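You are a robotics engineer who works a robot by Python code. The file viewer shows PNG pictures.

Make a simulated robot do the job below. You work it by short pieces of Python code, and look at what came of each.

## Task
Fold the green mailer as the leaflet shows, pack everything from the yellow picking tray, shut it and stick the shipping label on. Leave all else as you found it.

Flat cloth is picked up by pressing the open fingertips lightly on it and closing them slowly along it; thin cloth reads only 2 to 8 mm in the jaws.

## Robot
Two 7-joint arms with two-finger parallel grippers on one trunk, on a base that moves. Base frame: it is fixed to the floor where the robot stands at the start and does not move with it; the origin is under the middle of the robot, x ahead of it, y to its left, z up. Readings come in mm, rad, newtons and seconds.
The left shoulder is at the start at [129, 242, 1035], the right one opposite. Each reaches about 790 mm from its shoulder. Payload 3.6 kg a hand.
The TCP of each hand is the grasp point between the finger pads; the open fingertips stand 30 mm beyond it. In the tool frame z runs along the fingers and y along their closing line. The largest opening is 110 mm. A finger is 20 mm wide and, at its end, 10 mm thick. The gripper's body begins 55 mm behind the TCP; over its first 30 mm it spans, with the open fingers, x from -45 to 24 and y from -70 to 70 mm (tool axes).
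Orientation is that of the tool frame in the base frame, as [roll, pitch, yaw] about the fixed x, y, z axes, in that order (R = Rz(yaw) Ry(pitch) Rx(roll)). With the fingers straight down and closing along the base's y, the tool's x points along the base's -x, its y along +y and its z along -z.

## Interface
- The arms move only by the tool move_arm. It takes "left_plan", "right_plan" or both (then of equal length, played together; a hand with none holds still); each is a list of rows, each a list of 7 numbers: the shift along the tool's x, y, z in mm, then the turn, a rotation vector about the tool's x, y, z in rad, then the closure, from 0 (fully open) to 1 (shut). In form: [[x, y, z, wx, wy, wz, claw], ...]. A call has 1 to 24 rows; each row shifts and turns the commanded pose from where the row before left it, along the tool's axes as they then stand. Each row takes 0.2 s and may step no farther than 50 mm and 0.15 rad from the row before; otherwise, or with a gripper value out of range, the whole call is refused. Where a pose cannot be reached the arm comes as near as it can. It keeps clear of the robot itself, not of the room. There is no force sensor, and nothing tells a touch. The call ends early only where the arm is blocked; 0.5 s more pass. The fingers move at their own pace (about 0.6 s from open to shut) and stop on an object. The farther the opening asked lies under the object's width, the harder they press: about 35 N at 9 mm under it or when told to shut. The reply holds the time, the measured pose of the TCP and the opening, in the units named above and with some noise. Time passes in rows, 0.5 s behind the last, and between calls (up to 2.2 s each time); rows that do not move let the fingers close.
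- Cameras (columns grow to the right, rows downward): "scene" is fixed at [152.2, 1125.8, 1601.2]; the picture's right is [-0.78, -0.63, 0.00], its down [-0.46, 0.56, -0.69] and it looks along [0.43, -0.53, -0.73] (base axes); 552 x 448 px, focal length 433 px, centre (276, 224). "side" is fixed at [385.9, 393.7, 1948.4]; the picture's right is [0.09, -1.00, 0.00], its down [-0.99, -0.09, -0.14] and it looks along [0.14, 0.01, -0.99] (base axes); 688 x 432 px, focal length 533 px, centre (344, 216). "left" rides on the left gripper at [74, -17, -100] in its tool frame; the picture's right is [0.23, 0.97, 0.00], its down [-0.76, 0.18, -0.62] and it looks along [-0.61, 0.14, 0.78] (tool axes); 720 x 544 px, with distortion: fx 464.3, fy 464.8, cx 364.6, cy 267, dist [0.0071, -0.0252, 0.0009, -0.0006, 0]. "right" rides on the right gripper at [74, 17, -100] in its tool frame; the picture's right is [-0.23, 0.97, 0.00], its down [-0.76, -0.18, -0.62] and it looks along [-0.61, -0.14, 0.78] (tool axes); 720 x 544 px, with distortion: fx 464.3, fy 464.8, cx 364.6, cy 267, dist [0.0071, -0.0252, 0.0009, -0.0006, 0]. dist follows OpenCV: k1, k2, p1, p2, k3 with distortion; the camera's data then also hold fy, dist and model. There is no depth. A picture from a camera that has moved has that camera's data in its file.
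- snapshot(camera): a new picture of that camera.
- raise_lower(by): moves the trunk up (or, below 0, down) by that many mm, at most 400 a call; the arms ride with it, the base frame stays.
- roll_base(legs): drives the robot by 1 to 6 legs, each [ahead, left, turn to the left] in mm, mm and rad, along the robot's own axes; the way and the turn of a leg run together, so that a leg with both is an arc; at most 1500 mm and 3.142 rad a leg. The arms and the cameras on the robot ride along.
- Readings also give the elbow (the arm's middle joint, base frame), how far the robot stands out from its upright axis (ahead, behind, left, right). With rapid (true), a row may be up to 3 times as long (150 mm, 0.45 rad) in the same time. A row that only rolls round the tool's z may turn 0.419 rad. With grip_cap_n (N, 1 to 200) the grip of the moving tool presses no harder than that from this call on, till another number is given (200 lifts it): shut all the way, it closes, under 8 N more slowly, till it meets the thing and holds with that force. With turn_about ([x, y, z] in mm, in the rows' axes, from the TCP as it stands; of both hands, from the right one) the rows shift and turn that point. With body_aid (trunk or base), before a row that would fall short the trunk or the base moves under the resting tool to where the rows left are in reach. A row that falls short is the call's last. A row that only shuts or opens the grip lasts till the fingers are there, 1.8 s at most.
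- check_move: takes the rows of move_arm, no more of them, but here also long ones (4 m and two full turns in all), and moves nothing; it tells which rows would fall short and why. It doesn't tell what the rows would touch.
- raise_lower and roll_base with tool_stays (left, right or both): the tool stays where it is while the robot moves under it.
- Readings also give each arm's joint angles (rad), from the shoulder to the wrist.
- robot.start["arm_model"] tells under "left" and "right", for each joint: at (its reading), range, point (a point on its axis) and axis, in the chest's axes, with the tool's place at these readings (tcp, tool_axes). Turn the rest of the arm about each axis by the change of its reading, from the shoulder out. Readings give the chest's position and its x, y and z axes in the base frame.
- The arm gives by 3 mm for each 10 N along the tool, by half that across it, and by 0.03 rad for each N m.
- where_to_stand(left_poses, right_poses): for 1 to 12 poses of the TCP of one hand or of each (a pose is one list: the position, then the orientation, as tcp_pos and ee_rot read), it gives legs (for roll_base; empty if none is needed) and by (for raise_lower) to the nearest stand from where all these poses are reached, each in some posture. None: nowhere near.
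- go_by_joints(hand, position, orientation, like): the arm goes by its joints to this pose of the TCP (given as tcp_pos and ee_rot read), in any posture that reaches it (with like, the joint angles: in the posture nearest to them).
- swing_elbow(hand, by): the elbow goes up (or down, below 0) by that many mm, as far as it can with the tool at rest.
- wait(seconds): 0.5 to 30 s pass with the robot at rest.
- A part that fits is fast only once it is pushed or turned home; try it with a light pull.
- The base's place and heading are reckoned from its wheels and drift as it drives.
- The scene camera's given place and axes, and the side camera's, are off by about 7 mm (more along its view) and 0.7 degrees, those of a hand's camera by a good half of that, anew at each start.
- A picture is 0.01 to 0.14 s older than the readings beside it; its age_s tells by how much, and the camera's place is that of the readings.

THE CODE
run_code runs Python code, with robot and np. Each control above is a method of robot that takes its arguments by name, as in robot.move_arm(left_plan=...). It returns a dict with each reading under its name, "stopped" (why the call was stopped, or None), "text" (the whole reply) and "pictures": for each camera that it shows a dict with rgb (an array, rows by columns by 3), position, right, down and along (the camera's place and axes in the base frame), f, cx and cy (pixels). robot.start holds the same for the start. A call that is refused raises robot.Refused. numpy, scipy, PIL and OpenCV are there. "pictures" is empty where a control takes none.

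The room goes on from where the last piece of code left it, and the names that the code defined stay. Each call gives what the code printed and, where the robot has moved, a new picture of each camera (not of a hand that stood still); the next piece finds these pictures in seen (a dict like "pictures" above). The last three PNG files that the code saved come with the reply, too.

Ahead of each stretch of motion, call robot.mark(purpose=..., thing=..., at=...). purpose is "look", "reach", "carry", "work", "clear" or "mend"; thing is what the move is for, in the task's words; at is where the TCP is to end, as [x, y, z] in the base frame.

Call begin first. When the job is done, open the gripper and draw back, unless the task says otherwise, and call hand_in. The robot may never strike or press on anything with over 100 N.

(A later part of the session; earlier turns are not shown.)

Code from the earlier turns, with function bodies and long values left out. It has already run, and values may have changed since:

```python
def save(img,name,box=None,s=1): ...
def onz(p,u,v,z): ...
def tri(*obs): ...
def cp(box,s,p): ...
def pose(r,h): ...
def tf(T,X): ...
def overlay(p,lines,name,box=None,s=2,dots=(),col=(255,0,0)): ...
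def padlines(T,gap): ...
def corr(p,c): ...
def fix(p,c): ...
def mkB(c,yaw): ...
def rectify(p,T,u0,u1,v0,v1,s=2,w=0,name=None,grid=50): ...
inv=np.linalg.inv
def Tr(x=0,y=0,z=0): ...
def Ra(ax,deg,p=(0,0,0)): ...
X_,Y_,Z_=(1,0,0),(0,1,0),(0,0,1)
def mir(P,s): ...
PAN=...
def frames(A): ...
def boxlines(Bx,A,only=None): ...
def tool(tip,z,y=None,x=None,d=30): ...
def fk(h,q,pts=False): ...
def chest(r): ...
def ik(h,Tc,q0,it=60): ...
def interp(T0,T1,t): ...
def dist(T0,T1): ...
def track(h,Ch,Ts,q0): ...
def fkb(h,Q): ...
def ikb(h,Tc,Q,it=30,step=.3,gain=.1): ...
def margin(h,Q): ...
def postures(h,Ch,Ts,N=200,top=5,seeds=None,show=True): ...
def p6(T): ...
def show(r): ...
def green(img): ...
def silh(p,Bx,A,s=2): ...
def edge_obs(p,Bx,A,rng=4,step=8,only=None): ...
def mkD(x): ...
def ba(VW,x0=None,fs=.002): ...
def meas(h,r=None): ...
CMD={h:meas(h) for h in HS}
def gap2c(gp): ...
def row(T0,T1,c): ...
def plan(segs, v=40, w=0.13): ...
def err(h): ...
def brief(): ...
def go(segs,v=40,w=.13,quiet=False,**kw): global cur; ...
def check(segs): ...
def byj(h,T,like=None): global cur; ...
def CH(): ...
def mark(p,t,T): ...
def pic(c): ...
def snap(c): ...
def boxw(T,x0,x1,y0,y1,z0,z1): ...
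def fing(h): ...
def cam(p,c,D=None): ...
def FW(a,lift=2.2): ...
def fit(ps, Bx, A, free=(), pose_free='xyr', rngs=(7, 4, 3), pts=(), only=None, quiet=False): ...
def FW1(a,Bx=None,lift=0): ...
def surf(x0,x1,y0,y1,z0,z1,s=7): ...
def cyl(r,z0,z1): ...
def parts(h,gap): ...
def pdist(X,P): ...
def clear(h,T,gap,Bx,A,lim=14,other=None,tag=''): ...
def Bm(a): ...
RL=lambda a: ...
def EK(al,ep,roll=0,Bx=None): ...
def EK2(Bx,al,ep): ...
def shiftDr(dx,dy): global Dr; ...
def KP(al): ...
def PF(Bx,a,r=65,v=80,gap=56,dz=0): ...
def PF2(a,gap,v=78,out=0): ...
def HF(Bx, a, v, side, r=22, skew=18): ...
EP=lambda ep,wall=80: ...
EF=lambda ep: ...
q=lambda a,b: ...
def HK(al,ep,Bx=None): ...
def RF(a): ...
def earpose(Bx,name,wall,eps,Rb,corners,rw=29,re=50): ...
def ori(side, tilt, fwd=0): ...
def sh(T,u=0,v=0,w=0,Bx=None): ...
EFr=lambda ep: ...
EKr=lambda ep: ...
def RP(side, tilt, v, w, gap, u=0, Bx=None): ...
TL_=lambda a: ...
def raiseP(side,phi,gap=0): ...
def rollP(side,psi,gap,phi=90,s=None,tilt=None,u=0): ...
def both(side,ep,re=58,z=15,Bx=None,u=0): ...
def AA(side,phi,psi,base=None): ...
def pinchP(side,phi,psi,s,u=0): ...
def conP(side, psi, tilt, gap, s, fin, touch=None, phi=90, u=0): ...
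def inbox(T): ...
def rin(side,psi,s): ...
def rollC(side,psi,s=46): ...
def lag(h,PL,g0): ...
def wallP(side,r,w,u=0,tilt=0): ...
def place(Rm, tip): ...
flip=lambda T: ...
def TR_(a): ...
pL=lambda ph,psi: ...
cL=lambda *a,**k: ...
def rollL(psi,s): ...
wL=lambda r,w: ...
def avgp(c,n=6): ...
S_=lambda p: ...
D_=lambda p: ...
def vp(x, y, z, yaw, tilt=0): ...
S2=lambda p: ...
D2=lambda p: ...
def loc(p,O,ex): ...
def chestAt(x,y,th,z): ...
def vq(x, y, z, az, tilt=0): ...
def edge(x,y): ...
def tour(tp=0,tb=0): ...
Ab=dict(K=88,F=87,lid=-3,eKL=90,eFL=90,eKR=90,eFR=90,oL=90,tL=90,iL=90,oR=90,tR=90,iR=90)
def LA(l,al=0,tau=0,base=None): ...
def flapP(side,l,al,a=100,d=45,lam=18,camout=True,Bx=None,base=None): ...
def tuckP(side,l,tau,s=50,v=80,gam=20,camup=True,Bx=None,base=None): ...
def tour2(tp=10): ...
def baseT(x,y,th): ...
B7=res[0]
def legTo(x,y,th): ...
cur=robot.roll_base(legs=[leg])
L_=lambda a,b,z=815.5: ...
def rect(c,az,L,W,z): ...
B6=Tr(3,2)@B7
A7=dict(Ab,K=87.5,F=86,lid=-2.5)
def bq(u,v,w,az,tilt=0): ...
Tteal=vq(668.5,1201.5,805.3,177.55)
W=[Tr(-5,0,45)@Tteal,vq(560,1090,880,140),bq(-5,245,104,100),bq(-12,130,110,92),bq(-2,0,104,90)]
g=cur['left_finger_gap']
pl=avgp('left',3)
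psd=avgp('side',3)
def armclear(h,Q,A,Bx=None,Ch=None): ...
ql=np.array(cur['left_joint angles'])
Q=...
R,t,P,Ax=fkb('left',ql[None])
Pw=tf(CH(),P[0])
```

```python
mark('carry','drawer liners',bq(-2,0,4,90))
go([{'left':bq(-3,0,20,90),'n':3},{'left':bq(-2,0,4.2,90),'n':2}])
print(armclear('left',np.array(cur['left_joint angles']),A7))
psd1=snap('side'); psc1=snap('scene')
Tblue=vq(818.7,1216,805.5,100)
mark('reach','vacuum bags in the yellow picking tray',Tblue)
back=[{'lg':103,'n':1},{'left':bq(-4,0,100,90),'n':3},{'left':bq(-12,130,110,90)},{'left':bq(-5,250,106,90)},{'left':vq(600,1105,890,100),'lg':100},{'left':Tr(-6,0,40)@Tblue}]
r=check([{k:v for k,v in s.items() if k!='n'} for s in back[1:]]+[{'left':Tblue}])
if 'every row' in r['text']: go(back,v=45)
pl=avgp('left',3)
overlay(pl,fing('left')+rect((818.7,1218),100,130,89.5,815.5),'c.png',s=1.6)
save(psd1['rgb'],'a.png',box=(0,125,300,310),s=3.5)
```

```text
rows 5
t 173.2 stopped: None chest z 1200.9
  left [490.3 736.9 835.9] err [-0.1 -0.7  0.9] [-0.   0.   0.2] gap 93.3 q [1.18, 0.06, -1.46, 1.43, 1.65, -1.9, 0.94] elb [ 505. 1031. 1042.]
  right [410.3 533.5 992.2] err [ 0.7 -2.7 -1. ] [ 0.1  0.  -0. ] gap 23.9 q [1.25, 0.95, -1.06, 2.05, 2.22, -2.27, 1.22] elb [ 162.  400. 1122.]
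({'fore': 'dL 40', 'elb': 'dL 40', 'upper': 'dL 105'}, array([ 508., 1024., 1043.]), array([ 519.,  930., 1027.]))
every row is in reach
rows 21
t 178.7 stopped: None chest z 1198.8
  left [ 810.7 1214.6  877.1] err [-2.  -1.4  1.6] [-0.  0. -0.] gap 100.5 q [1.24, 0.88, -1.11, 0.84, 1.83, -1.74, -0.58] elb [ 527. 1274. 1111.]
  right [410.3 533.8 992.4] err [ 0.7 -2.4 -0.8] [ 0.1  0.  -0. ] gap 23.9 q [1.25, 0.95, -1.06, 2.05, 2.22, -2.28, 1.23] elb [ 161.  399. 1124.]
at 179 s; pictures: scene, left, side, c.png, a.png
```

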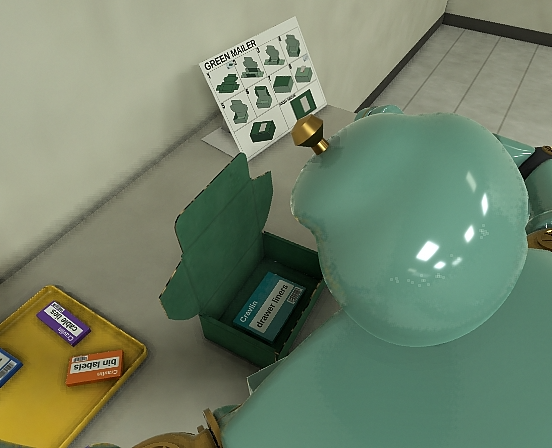

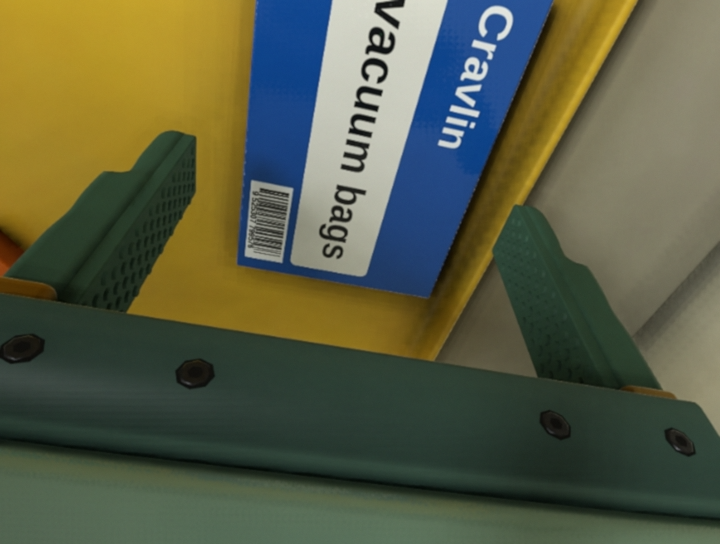

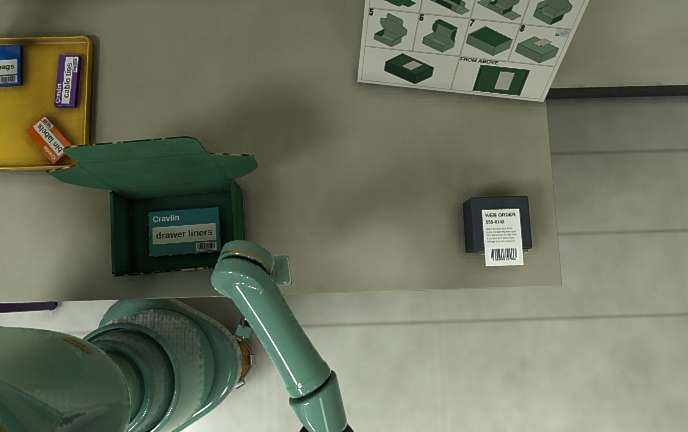

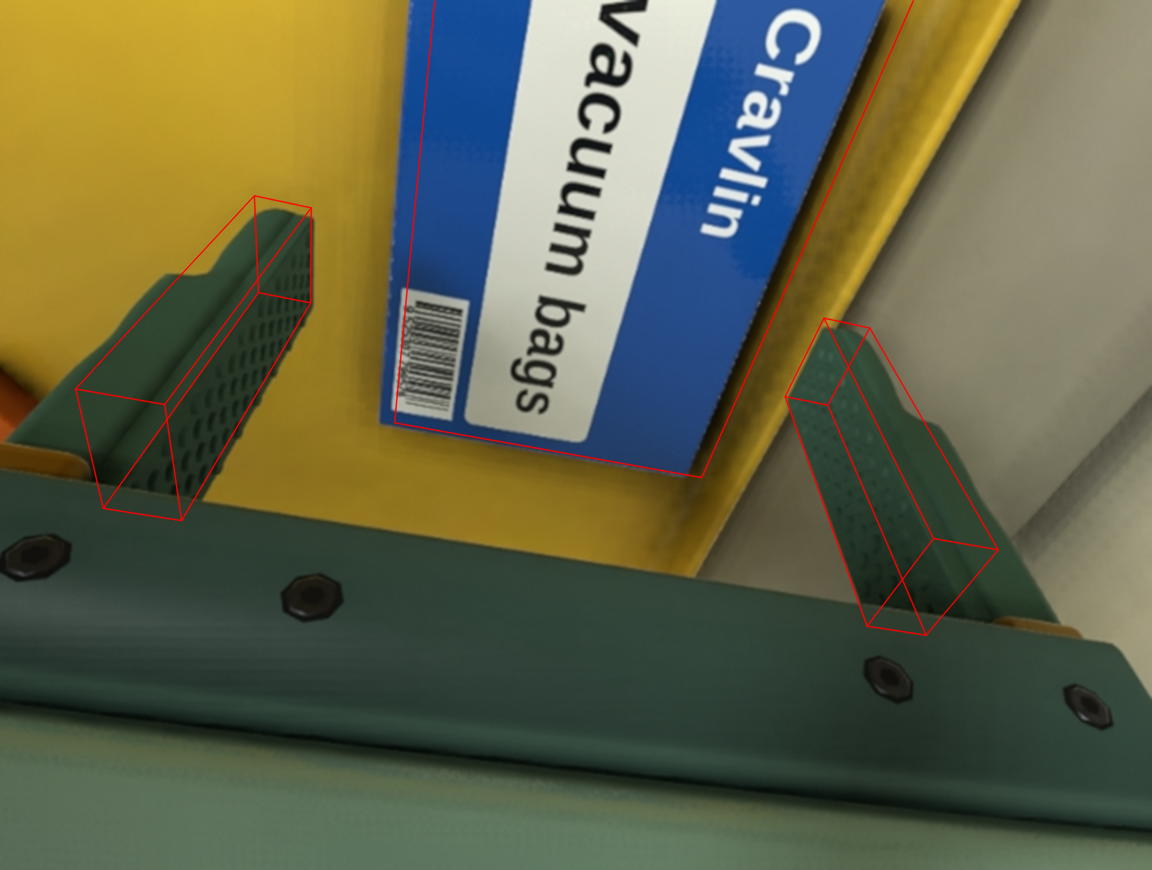

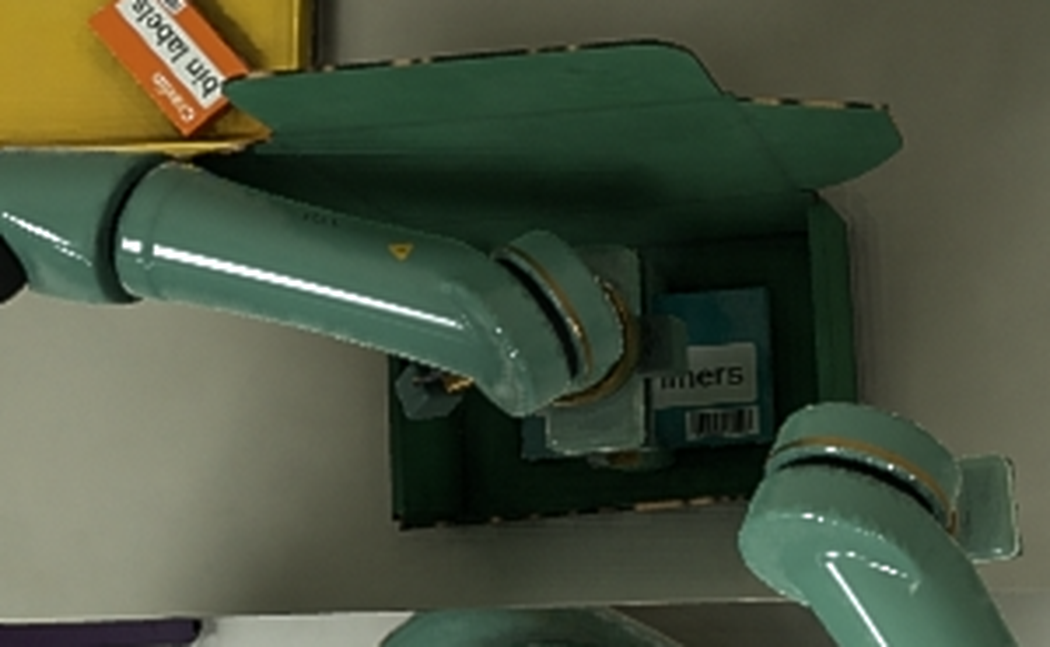

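```python
Tm=meas('left'); tl=lambda a,b,z: np.round(tf(inv(Tm),onz(pl,*q(a,b),z))[:2],1).tolist()
for k,(a,b) in {'NR':((430,351),(380,424)),'FR':((449,497),(690,475))}.items(): pass
print('near edge',tl(380,424,816),tl(409,2,816)); print('far edge',tl(690,475,816),tl(884,2,816))
print('rim outer',tl(697,575,820),tl(1020,2,820),tl(850,300,820)); print('rim inner',tl(1003,2,820),tl(838,300,820))
print('wall foot',tl(945,2,804),tl(672,540,804))
save(pl['rgb'],'c.png',box=(420,20,620,260),s=4.5)
print(np.round(Tm[:3,1],2))
```

```text
near edge [-63.9, -40.1] [41.2, -41.0]
far edge [-62.4, 49.3] [62.1, 47.6]
rim outer [-99.6, 63.4] [68.5, 71.0] [3.1, 67.4]
rim inner [67.7, 67.9] [2.4, 64.6]
wall foot [64.3, 64.4] [-101.9, 57.3]
[ 1.   0.2 -0. ]
at 179 s; pictures: c.png
```

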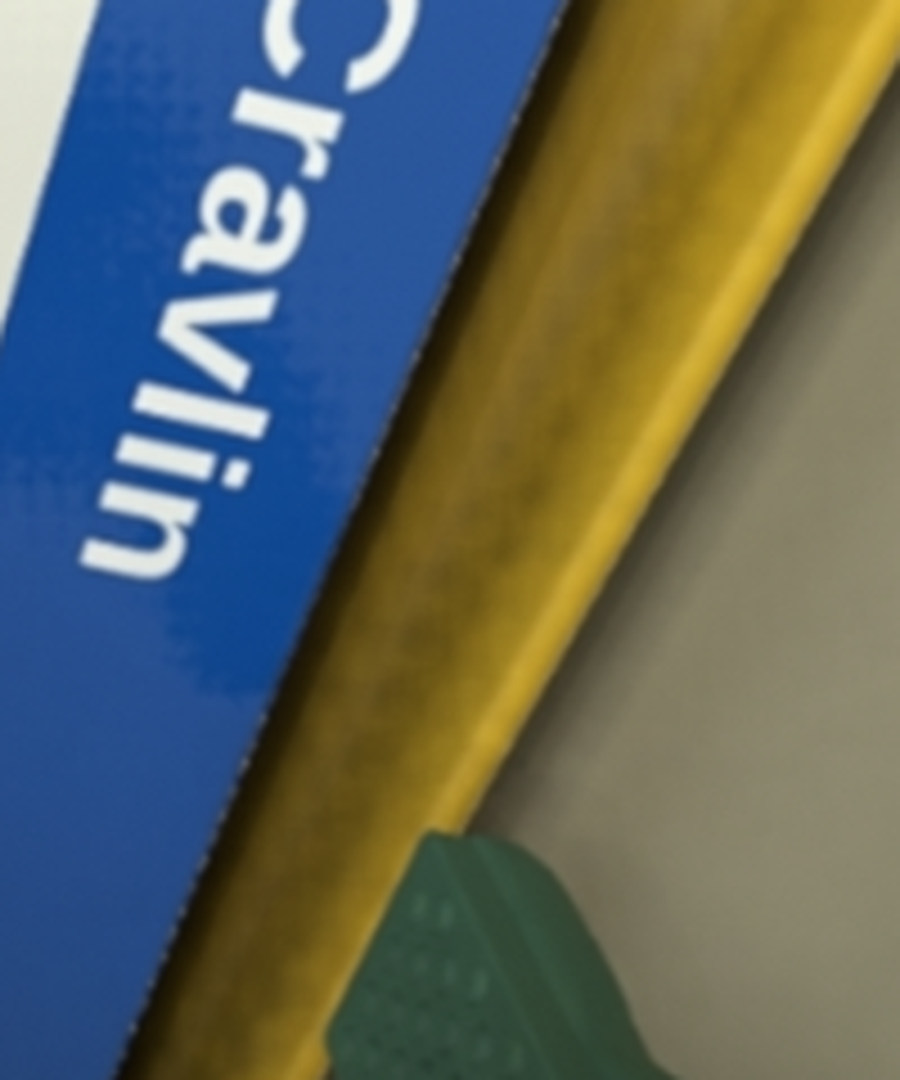

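```python
Tb=Tm@Tr(2,2.8,0)@Ra(Z_,-.65); Tb=vq(Tb[0,3],Tb[1,3],805.8,np.degrees(np.arctan2(Tb[1,0],Tb[0,0])))
go([{'left':Tr(1,0,16.5)@Tb,'lg':96,'n':2}])
e=meas('left')[:3,3]-(Tr(0,0,16.5)@Tb)[:3,3]; ey=e@Tb[:3,1]; print('off across',round(ey,1))
pl=avgp('left',2); Tm=meas('left')
print('far edge',[tl(a,b,816) for a,b in ()])
overlay(pl,fing('left'),'c.png',s=1.6)
```

```text
rows 2
t 180.1 stopped: None chest z 1198.8
  left [ 812.2 1216.3  855.4] err [-1.9 -0.8  3.1] [ 0.1  0.  -0. ] gap 96.3 q [1.22, 0.84, -1.1, 0.75, 1.79, -1.68, -0.64] elb [ 530. 1261. 1102.]
  right [410.4 533.8 992.3] err [ 0.8 -2.4 -0.9] [ 0.1  0.  -0. ] gap 23.9 q [1.25, 0.95, -1.06, 2.05, 2.22, -2.28, 1.23] elb [ 161.  399. 1124.]
off across -1.0
far edge []
at 180 s; pictures: scene, left, side, c.png
```

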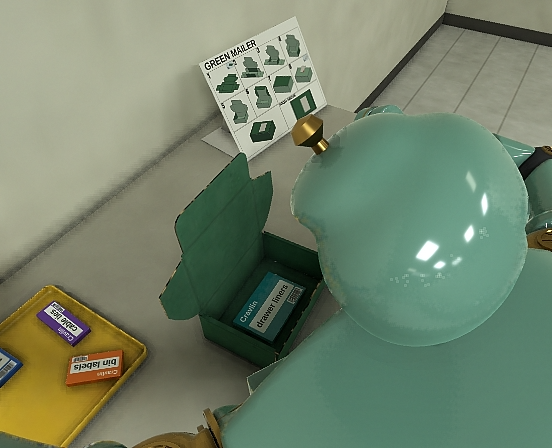

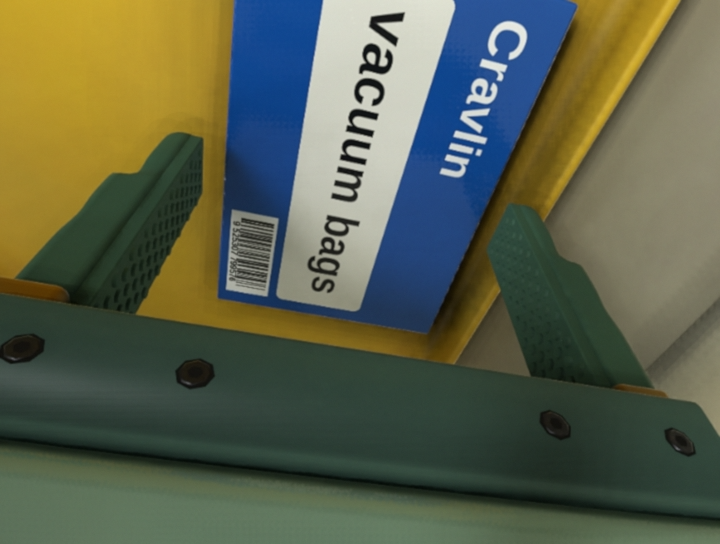

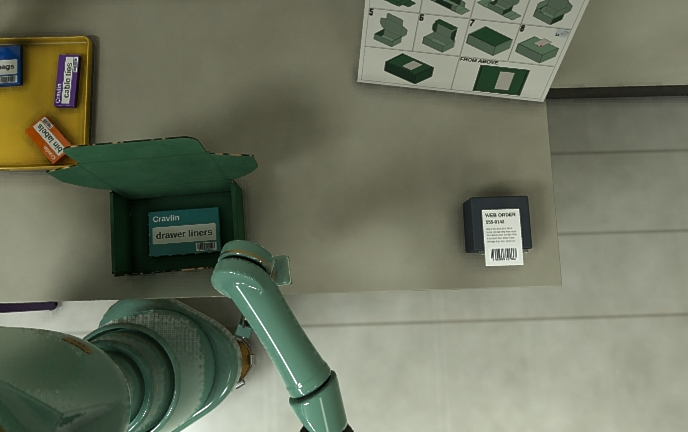

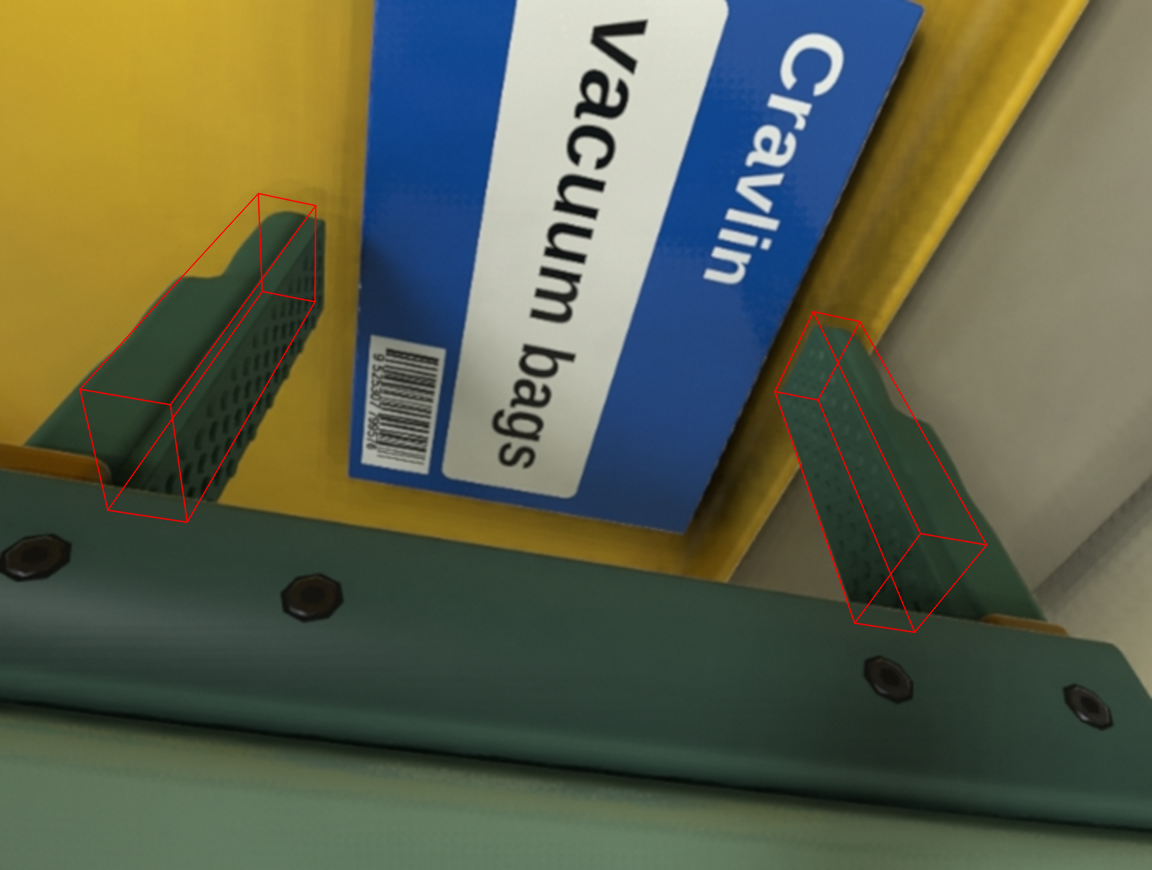

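```python
print('far edge',tl(684,533,816),tl(920,8,816),'near',tl(349,477,816),tl(375,2,816))
fe=(tl(684,533,816)[1]+tl(920,8,816)[1])/2; dy=fe+2.4-48.1; print('shift',dy)
Tb2=Tr(0,0,-18.7)@CMD['left']@Tr(0,float(np.clip(dy,-2,2)),0)
go([{'left':Tb2,'n':2}])
if abs(meas('left')[2,3]-Tb2[2,3])<5: go([{'lg':82.5,'n':1}])
```

```text
far edge [-65.2, 46.4] [62.9, 46.4] near [-64.9, -42.1] [43.2, -41.5]
shift 0.6999999999999957
rows 2
t 180.9 stopped: None chest z 1198.8
  left [ 812.8 1214.9  834.9] err [-2.  -2.3  1.3] [ 0.   0.2 -0. ] gap 96.3 q [1.2, 0.79, -1.1, 0.67, 1.77, -1.63, -0.7] elb [ 532. 1251. 1094.]
  right [410.4 533.8 992.3] err [ 0.8 -2.4 -0.9] [ 0.1  0.  -0. ] gap 23.9 q [1.25, 0.95, -1.06, 2.05, 2.22, -2.28, 1.23] elb [ 161.  399. 1124.]
rows 1
t 181.4 stopped: None chest z 1198.8
  left [ 812.7 1215.3  834.9] err [-2.1 -1.9  1.3] [ 0.   0.2 -0. ] gap 88.0 q [1.2, 0.79, -1.1, 0.66, 1.76, -1.63, -0.7] elb [ 532. 1251. 1094.]
  right [410.3 533.7 992.3] err [ 0.7 -2.5 -0.9] [ 0.1  0.  -0. ] gap 23.9 q [1.25, 0.95, -1.06, 2.05, 2.22, -2.28, 1.23] elb [ 161.  399. 1124.]
at 181 s; pictures: scene, left, side
```

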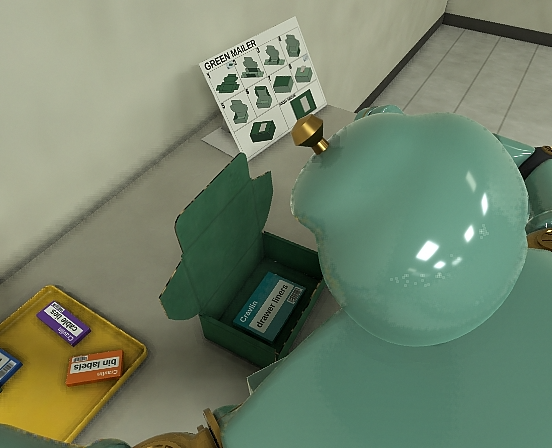

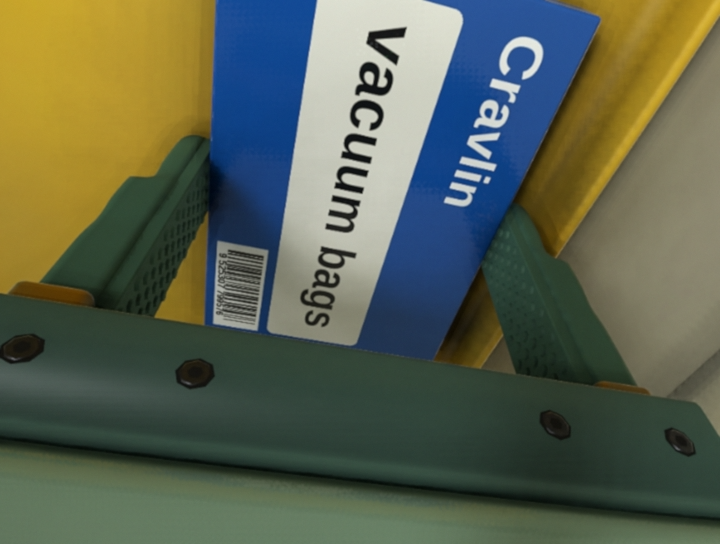

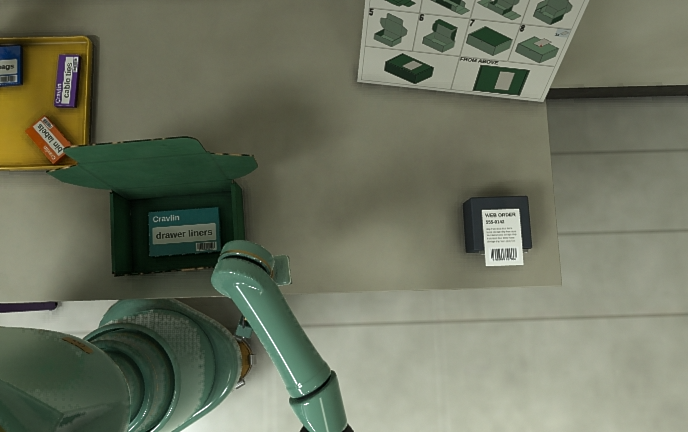

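```python
mark('carry','vacuum bags',bq(-2,0,16.5,90))
Tg=CMD['left']
fw=[{'left':Tr(-4,0,38)@Tg,'n':2},{'left':vq(600,1105,890,100)},{'left':bq(-5,245,104,90)},{'left':bq(-12,130,110,90)},{'left':bq(-4,10,102,90)},{'left':bq(-2,0,70,90),'n':1},{'left':bq(-2,0,30,90),'n':2},{'left':bq(-2,0,16.3,90),'n':2}]
ok=go(fw,v=42)
psd1=snap('side')
Tpur=vq(799,1044,805.5,183.2)
back=[{'lg':98,'n':1},{'left':bq(-4,0,100,90),'n':3},{'left':bq(-12,130,110,100)},{'left':bq(-5,250,106,118),'lg':80},{'left':vq(640,1065,885,160),'lg':60},{'left':Tr(0,0,38)@Tpur}]
r=check([{k:v for k,v in s.items() if k!='n'} for s in back[1:]]+[{'left':Tpur}])
if ok and 'every row' in r['text']:
    mark('reach','cable ties in the yellow picking tray',Tpur); go(back,v=45,w=.14)
pl=avgp('left',3)
overlay(pl,fing('left')+rect((799,1044),3.2,117,44,815.5),'c.png',s=1.6)
```

```text
rows 24
t 186.7 stopped: None chest z 1200.6
  left [489.3 736.2 846.7] err [-1.1 -1.4 -0.4] [-0.2 -0.1  0. ] gap 88.0 q [1.18, 0.07, -1.44, 1.46, 1.67, -1.94, 0.97] elb [ 507. 1033. 1044.]
  right [410.4 533.6 992.2] err [ 0.8 -2.6 -1. ] [ 0.1  0.  -0. ] gap 23.9 q [1.24, 0.95, -1.05, 2.05, 2.21, -2.27, 1.22] elb [ 161.  399. 1122.]
every row is in reach
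rows 19
t 191.5 stopped: None chest z 1200.4
  left [ 799.3 1044.6  874.6] err [0.3 0.6 1.1] [ 0.   0.2 -0. ] gap 60.3 q [1.35, 0.63, -1.31, 0.91, 1.85, -1.73, 1.22] elb [ 552. 1196. 1109.]
  right [410.5 533.6 992.1] err [ 0.9 -2.6 -1.1] [ 0.1  0.  -0. ] gap 23.9 q [1.25, 0.95, -1.06, 2.05, 2.22, -2.27, 1.22] elb [ 161.  399. 1122.]
at 192 s; pictures: scene, left, side, c.png
```

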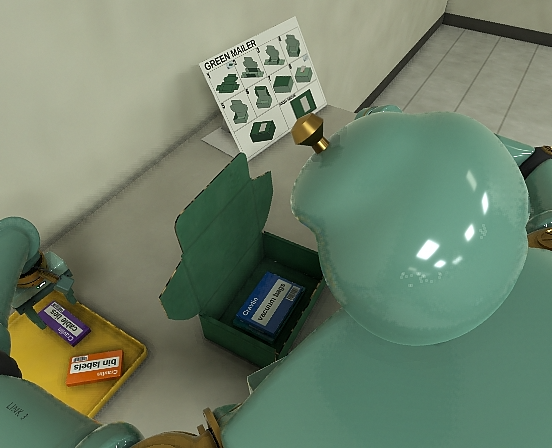

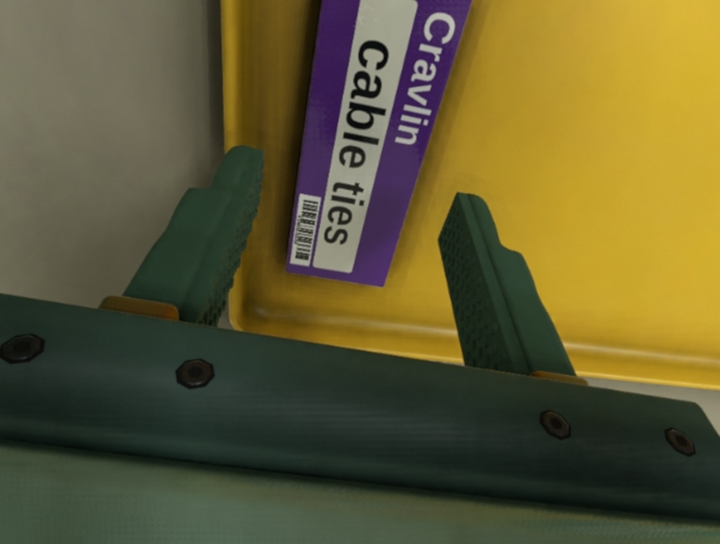

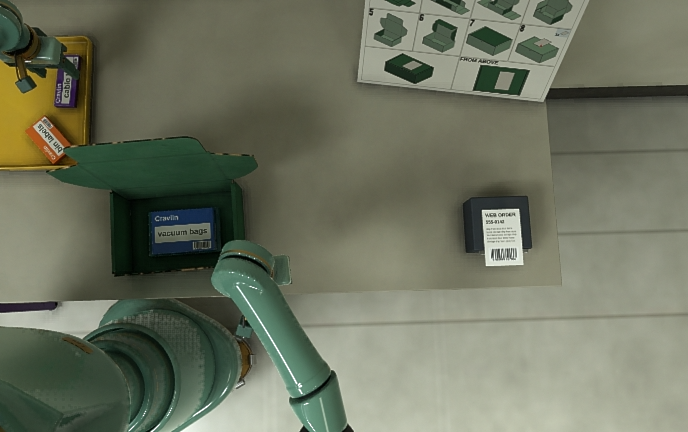

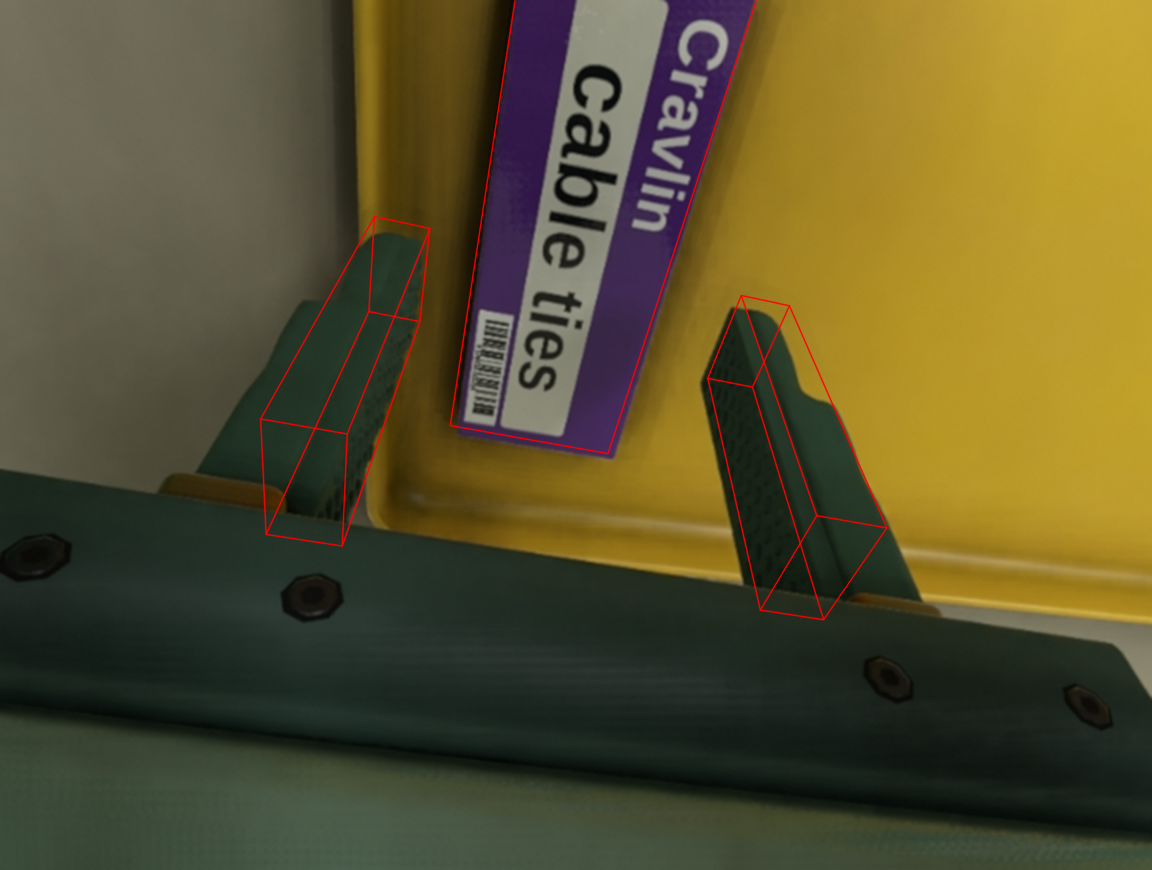

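```python
Tm=meas('left'); print('edges',tl(457,433,815.5),tl(516,2,815.5),'|',tl(615,458,815.5),tl(757,2,815.5),'rim',tl(380,200,820),tl(376,5,820))
Tpur=vq(801,1045.3,805.5,183.2)
Ppur=bq(4,-33,29.6,180)
fw=[{'left':Tr(-3,0,40)@Tpur,'n':2},{'left':vq(650,1075,885,183)},{'left':bq(-2,255,100,165)},{'left':bq(-10,130,110,170)},{'left':bq(2,-15,102,180)},{'left':bq(4,-33,75,180),'n':1},{'left':bq(4,-33,42,180),'n':2},{'left':Ppur,'n':2}]
for a,b in zip(fw[1:],fw[2:]):
    for f in (.5,1): T=interp(a['left'],b['left'],f); clear('left',T,46,B6,A7,25,(CMD['right'],24),str(inbox(T)))
r=check([{'left':Tpur}]+[{'left':s['left']} for s in fw])
```

```text
edges [-60.6, -20.5] [44.8, -22.4] | [-59.6, 23.7] [55.0, 21.6] rim [2.5, -44.0] [39.3, -47.0]
[105.8 279.9  92.1] hands 383
[ -2. 255. 100.] hands 326
[ -6.  192.5 105. ] hands 263
[-10. 130. 110.] hands 201
[ -4.   57.5 106. ] hands 134
[  2. -15. 102.] hands 70
[  3.  -24.   88.5] hands 61
[  4. -33.  75.] hands 53
[  4.  -33.   58.5] hands 58
[  4. -33.  42.] hands 68
[  4.  -33.   35.8] hands 72
[  4.  -33.   29.6] hands 75
every row is in reach
at 192 s; pictures: scene, side
```

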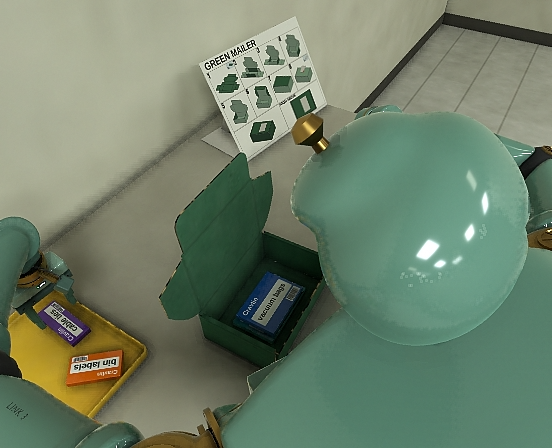

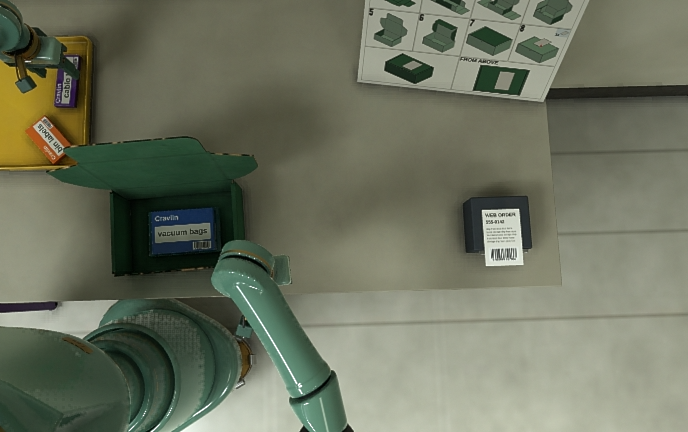

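```python
Tpur=vq(801,1045.3,805.3,184.1)
go([{'left':Tr(0,0,14)@Tpur,'lg':55,'n':1},{'left':Tpur,'n':1},{'lg':38,'n':1}],quiet=True); g=cur['left_finger_gap']; print('gap',g,meas('left')[2,3]-30)
ok=False
if 40<g<47:
    mark('carry','cable ties',Ppur); ok=go(fw,v=42,w=.14)
Tor=vq(663.6,1061.8,805.3,227.5)
back=[{'lg':55,'n':1},{'left':bq(2,-25,100,180),'n':2},{'left':bq(-10,130,110,170)},{'left':bq(-2,262,104,168),'lg':68},{'left':vq(600,1075,880,200)},{'left':Tr(0,0,38)@Tor}]
for a,b in zip(back[3:],back[4:]):
    for f in (.33,.66,1): T=interp(a['left'],b['left'],f); clear('left',T,68,B6,A7,45,None,str(inbox(T)))
clear('left',Tor,68,B6,A7,45,None,'grasp')
r=check([{k:v for k,v in s.items() if k!='n'} for s in back[1:]]+[{'left':Tor}])
```

```text
gap 43.2 806.7
rows 24
t 198.3 stopped: None chest z 1202.0
  left [501.3 702.7 860.9] err [-0.7 -3.4  0.5] [0.  0.1 0.2] gap 43.2 q [1.32, -0.03, -1.55, 1.29, 1.76, -1.81, 2.45] elb [ 511.  996. 1084.]
  right [410.3 533.5 992.2] err [ 0.7 -2.7 -1. ] [ 0.1  0.  -0. ] gap 23.9 q [1.25, 0.95, -1.05, 2.05, 2.21, -2.27, 1.22] elb [ 161.  399. 1122.]
[ 52.9 279.   95.8] body/dL 37
[107.8 295.9  87.6] 
[164.3 313.4  79.2] 
[184.2 305.5  67.1] 
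[204.2 297.5  55. ] 
[224.7 289.4  42.5] f+/table 44, f-/table 44
grasp f+/table 6, f-/table 6
every row is in reach
at 198 s; pictures: scene, left, side
```

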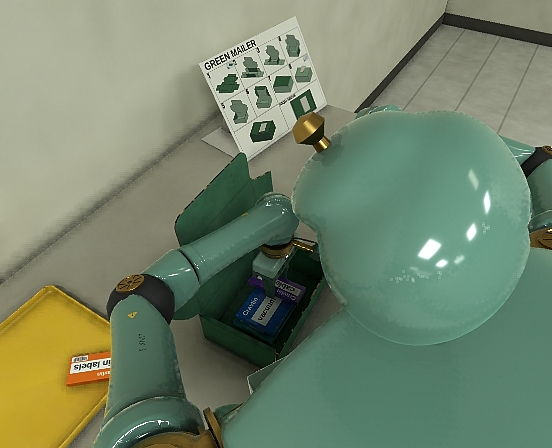

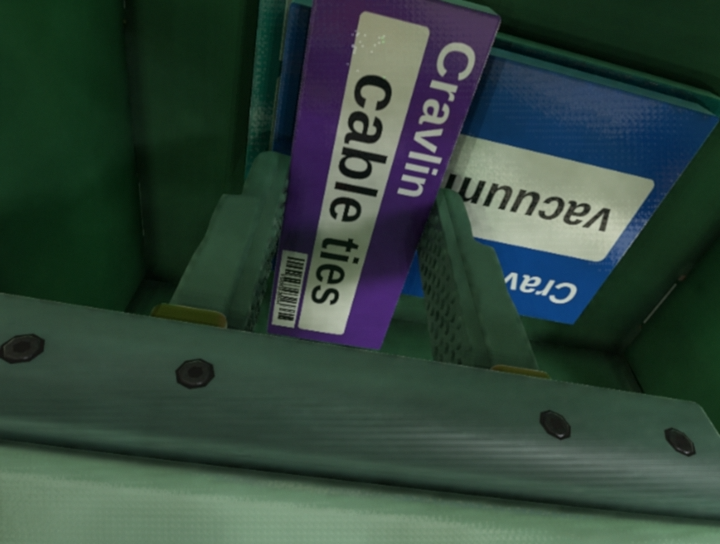

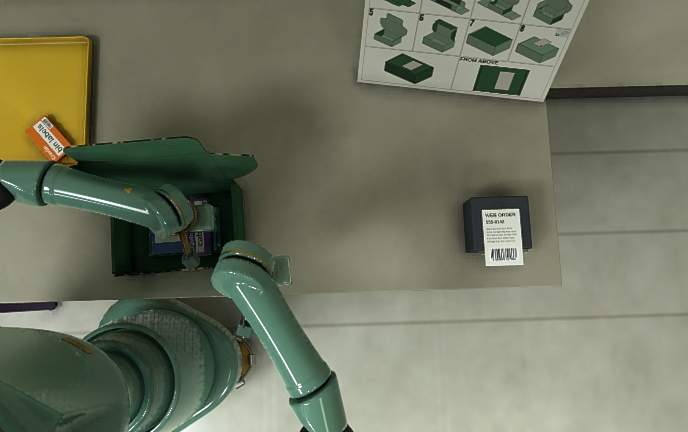

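```python
mark('reach','bin labels in the yellow picking tray',Tor); go(back,v=45,w=.14)
pl=avgp('left',3); Tm=meas('left')
overlay(pl,fing('left')+rect((663.6,1061.8),47.5,99,54,815.5),'c.png',s=1.6)
```

```text
rows 18
t 202.6 stopped: None chest z 1202.0
  left [ 662.5 1059.8  874.8] err [-1.1 -2.   1.5] [-0.2  0.1  0.3] gap 68.2 q [1.29, 1.02, -1.45, 1.74, 1.82, -1.65, 2.44] elb [ 511. 1307. 1125.]
  right [410.4 533.8 992.4] err [ 0.8 -2.4 -0.8] [0. 0. 0.] gap 23.9 q [1.25, 0.95, -1.05, 2.05, 2.21, -2.27, 1.22] elb [ 161.  399. 1122.]
at 203 s; pictures: scene, left, side, c.png
```

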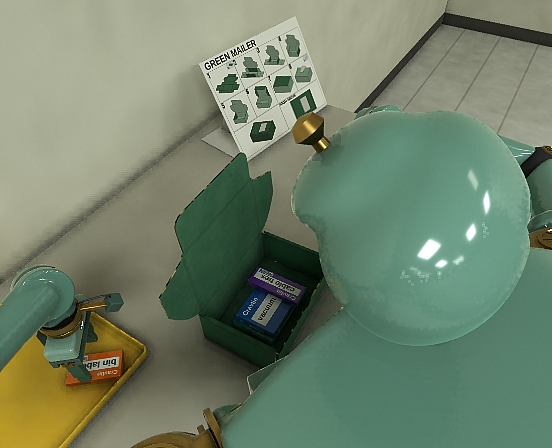

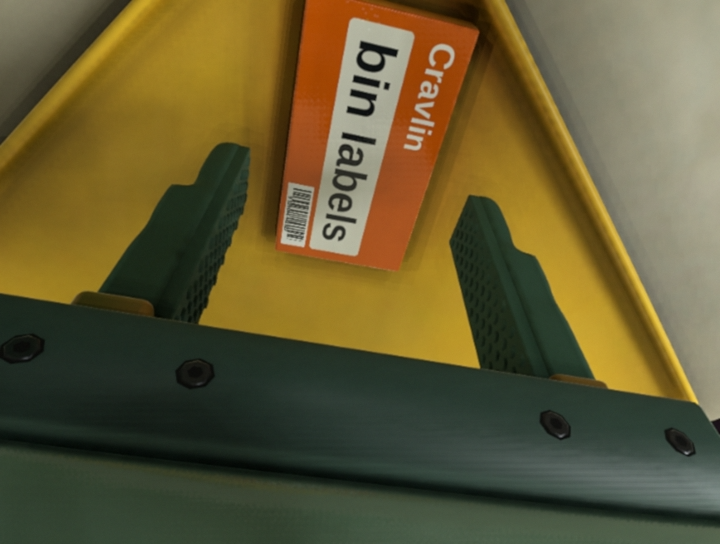

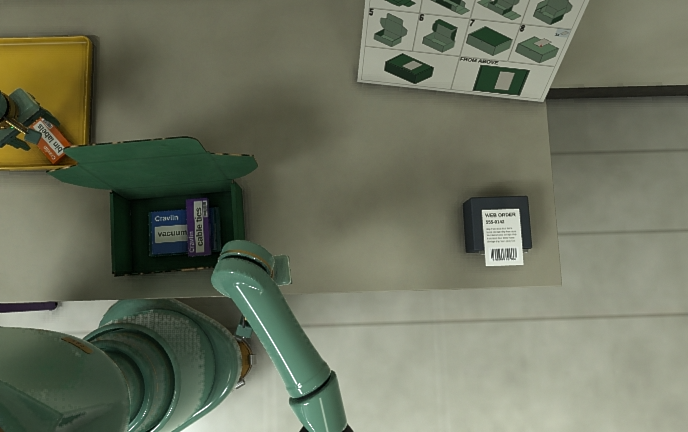

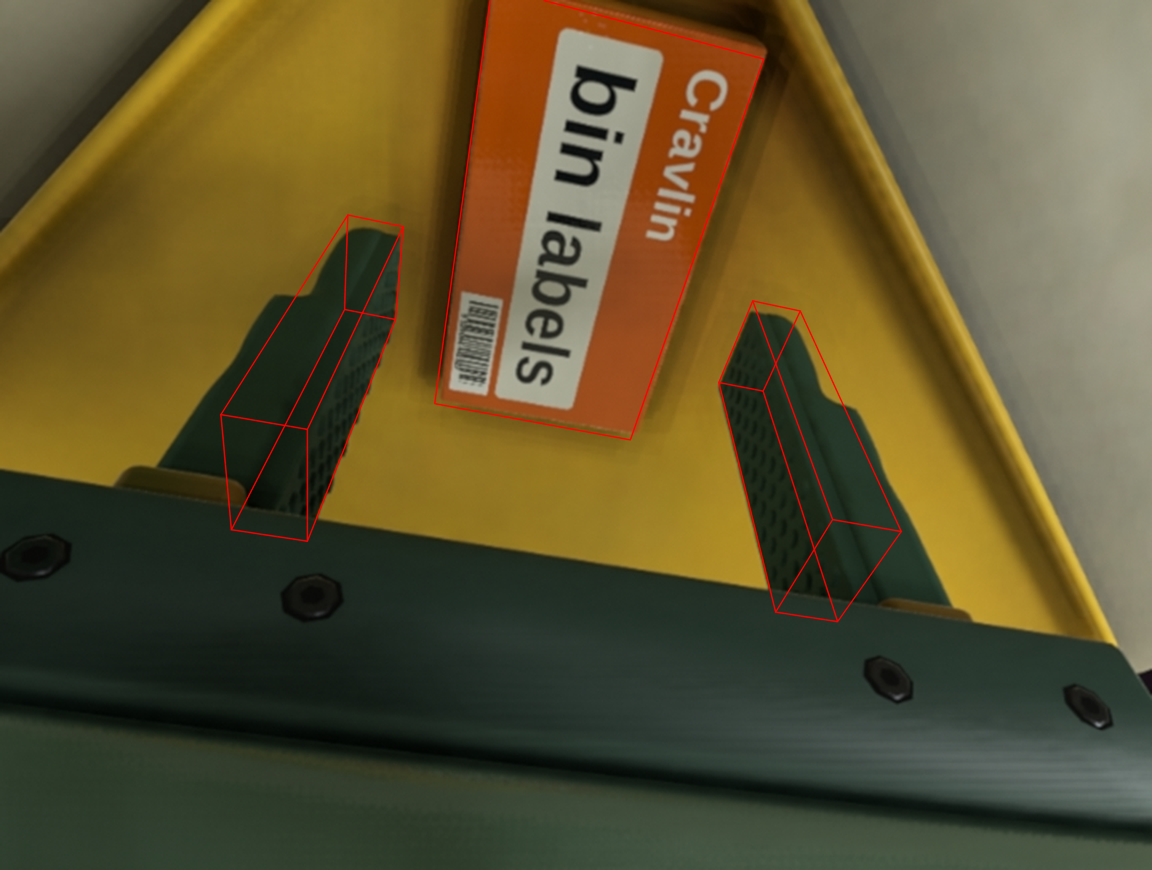

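```python
Tor=vq(663.4,1061.6,804.8,227.5); Por=bq(2,36,29.0,180)
fw=[{'left':Tr(0,2,45)@Tor,'n':2},{'left':vq(590,1078,885,200)},{'left':bq(-2,260,104,168)},{'left':bq(-10,135,110,172)},{'left':bq(0,50,102,180)},{'left':bq(2,36,75,180),'n':1},{'left':bq(2,36,42,180),'n':2},{'left':Por,'n':2}]
r=check([{'left':Tor}]+[{'left':s['left']} for s in fw])
if 'every row' in r['text']:
    go([{'left':Tr(0,0,13)@Tor,'n':1},{'left':Tor,'n':1},{'lg':47.5,'n':1}],quiet=True); g=cur['left_finger_gap']; zt=meas('left')[2,3]-30; print('gap',g,zt)
    if 49<g<57:
        fw[-1]['left']=bq(2,36,29.0+(zt-805.7),180)
        mark('carry','bin labels',Por); ok=go(fw,v=42,w=.14)
```

```text
every row is in reach
gap 53.3 805.6
rows 22
t 208.7 stopped: None chest z 1201.7
  left [488.5 772.3 860.2] err [ 0.4 -1.4  0.5] [ 0.2 -0.2 -0.2] gap 53.3 q [1.3, 0.19, -1.56, 1.64, 1.75, -1.86, 2.59] elb [ 534. 1062. 1072.]
  right [410.3 533.6 992.3] err [ 0.7 -2.6 -0.9] [ 0.1  0.  -0. ] gap 23.9 q [1.25, 0.95, -1.05, 2.05, 2.22, -2.27, 1.22] elb [ 161.  399. 1122.]
at 209 s; pictures: scene, left, side
```

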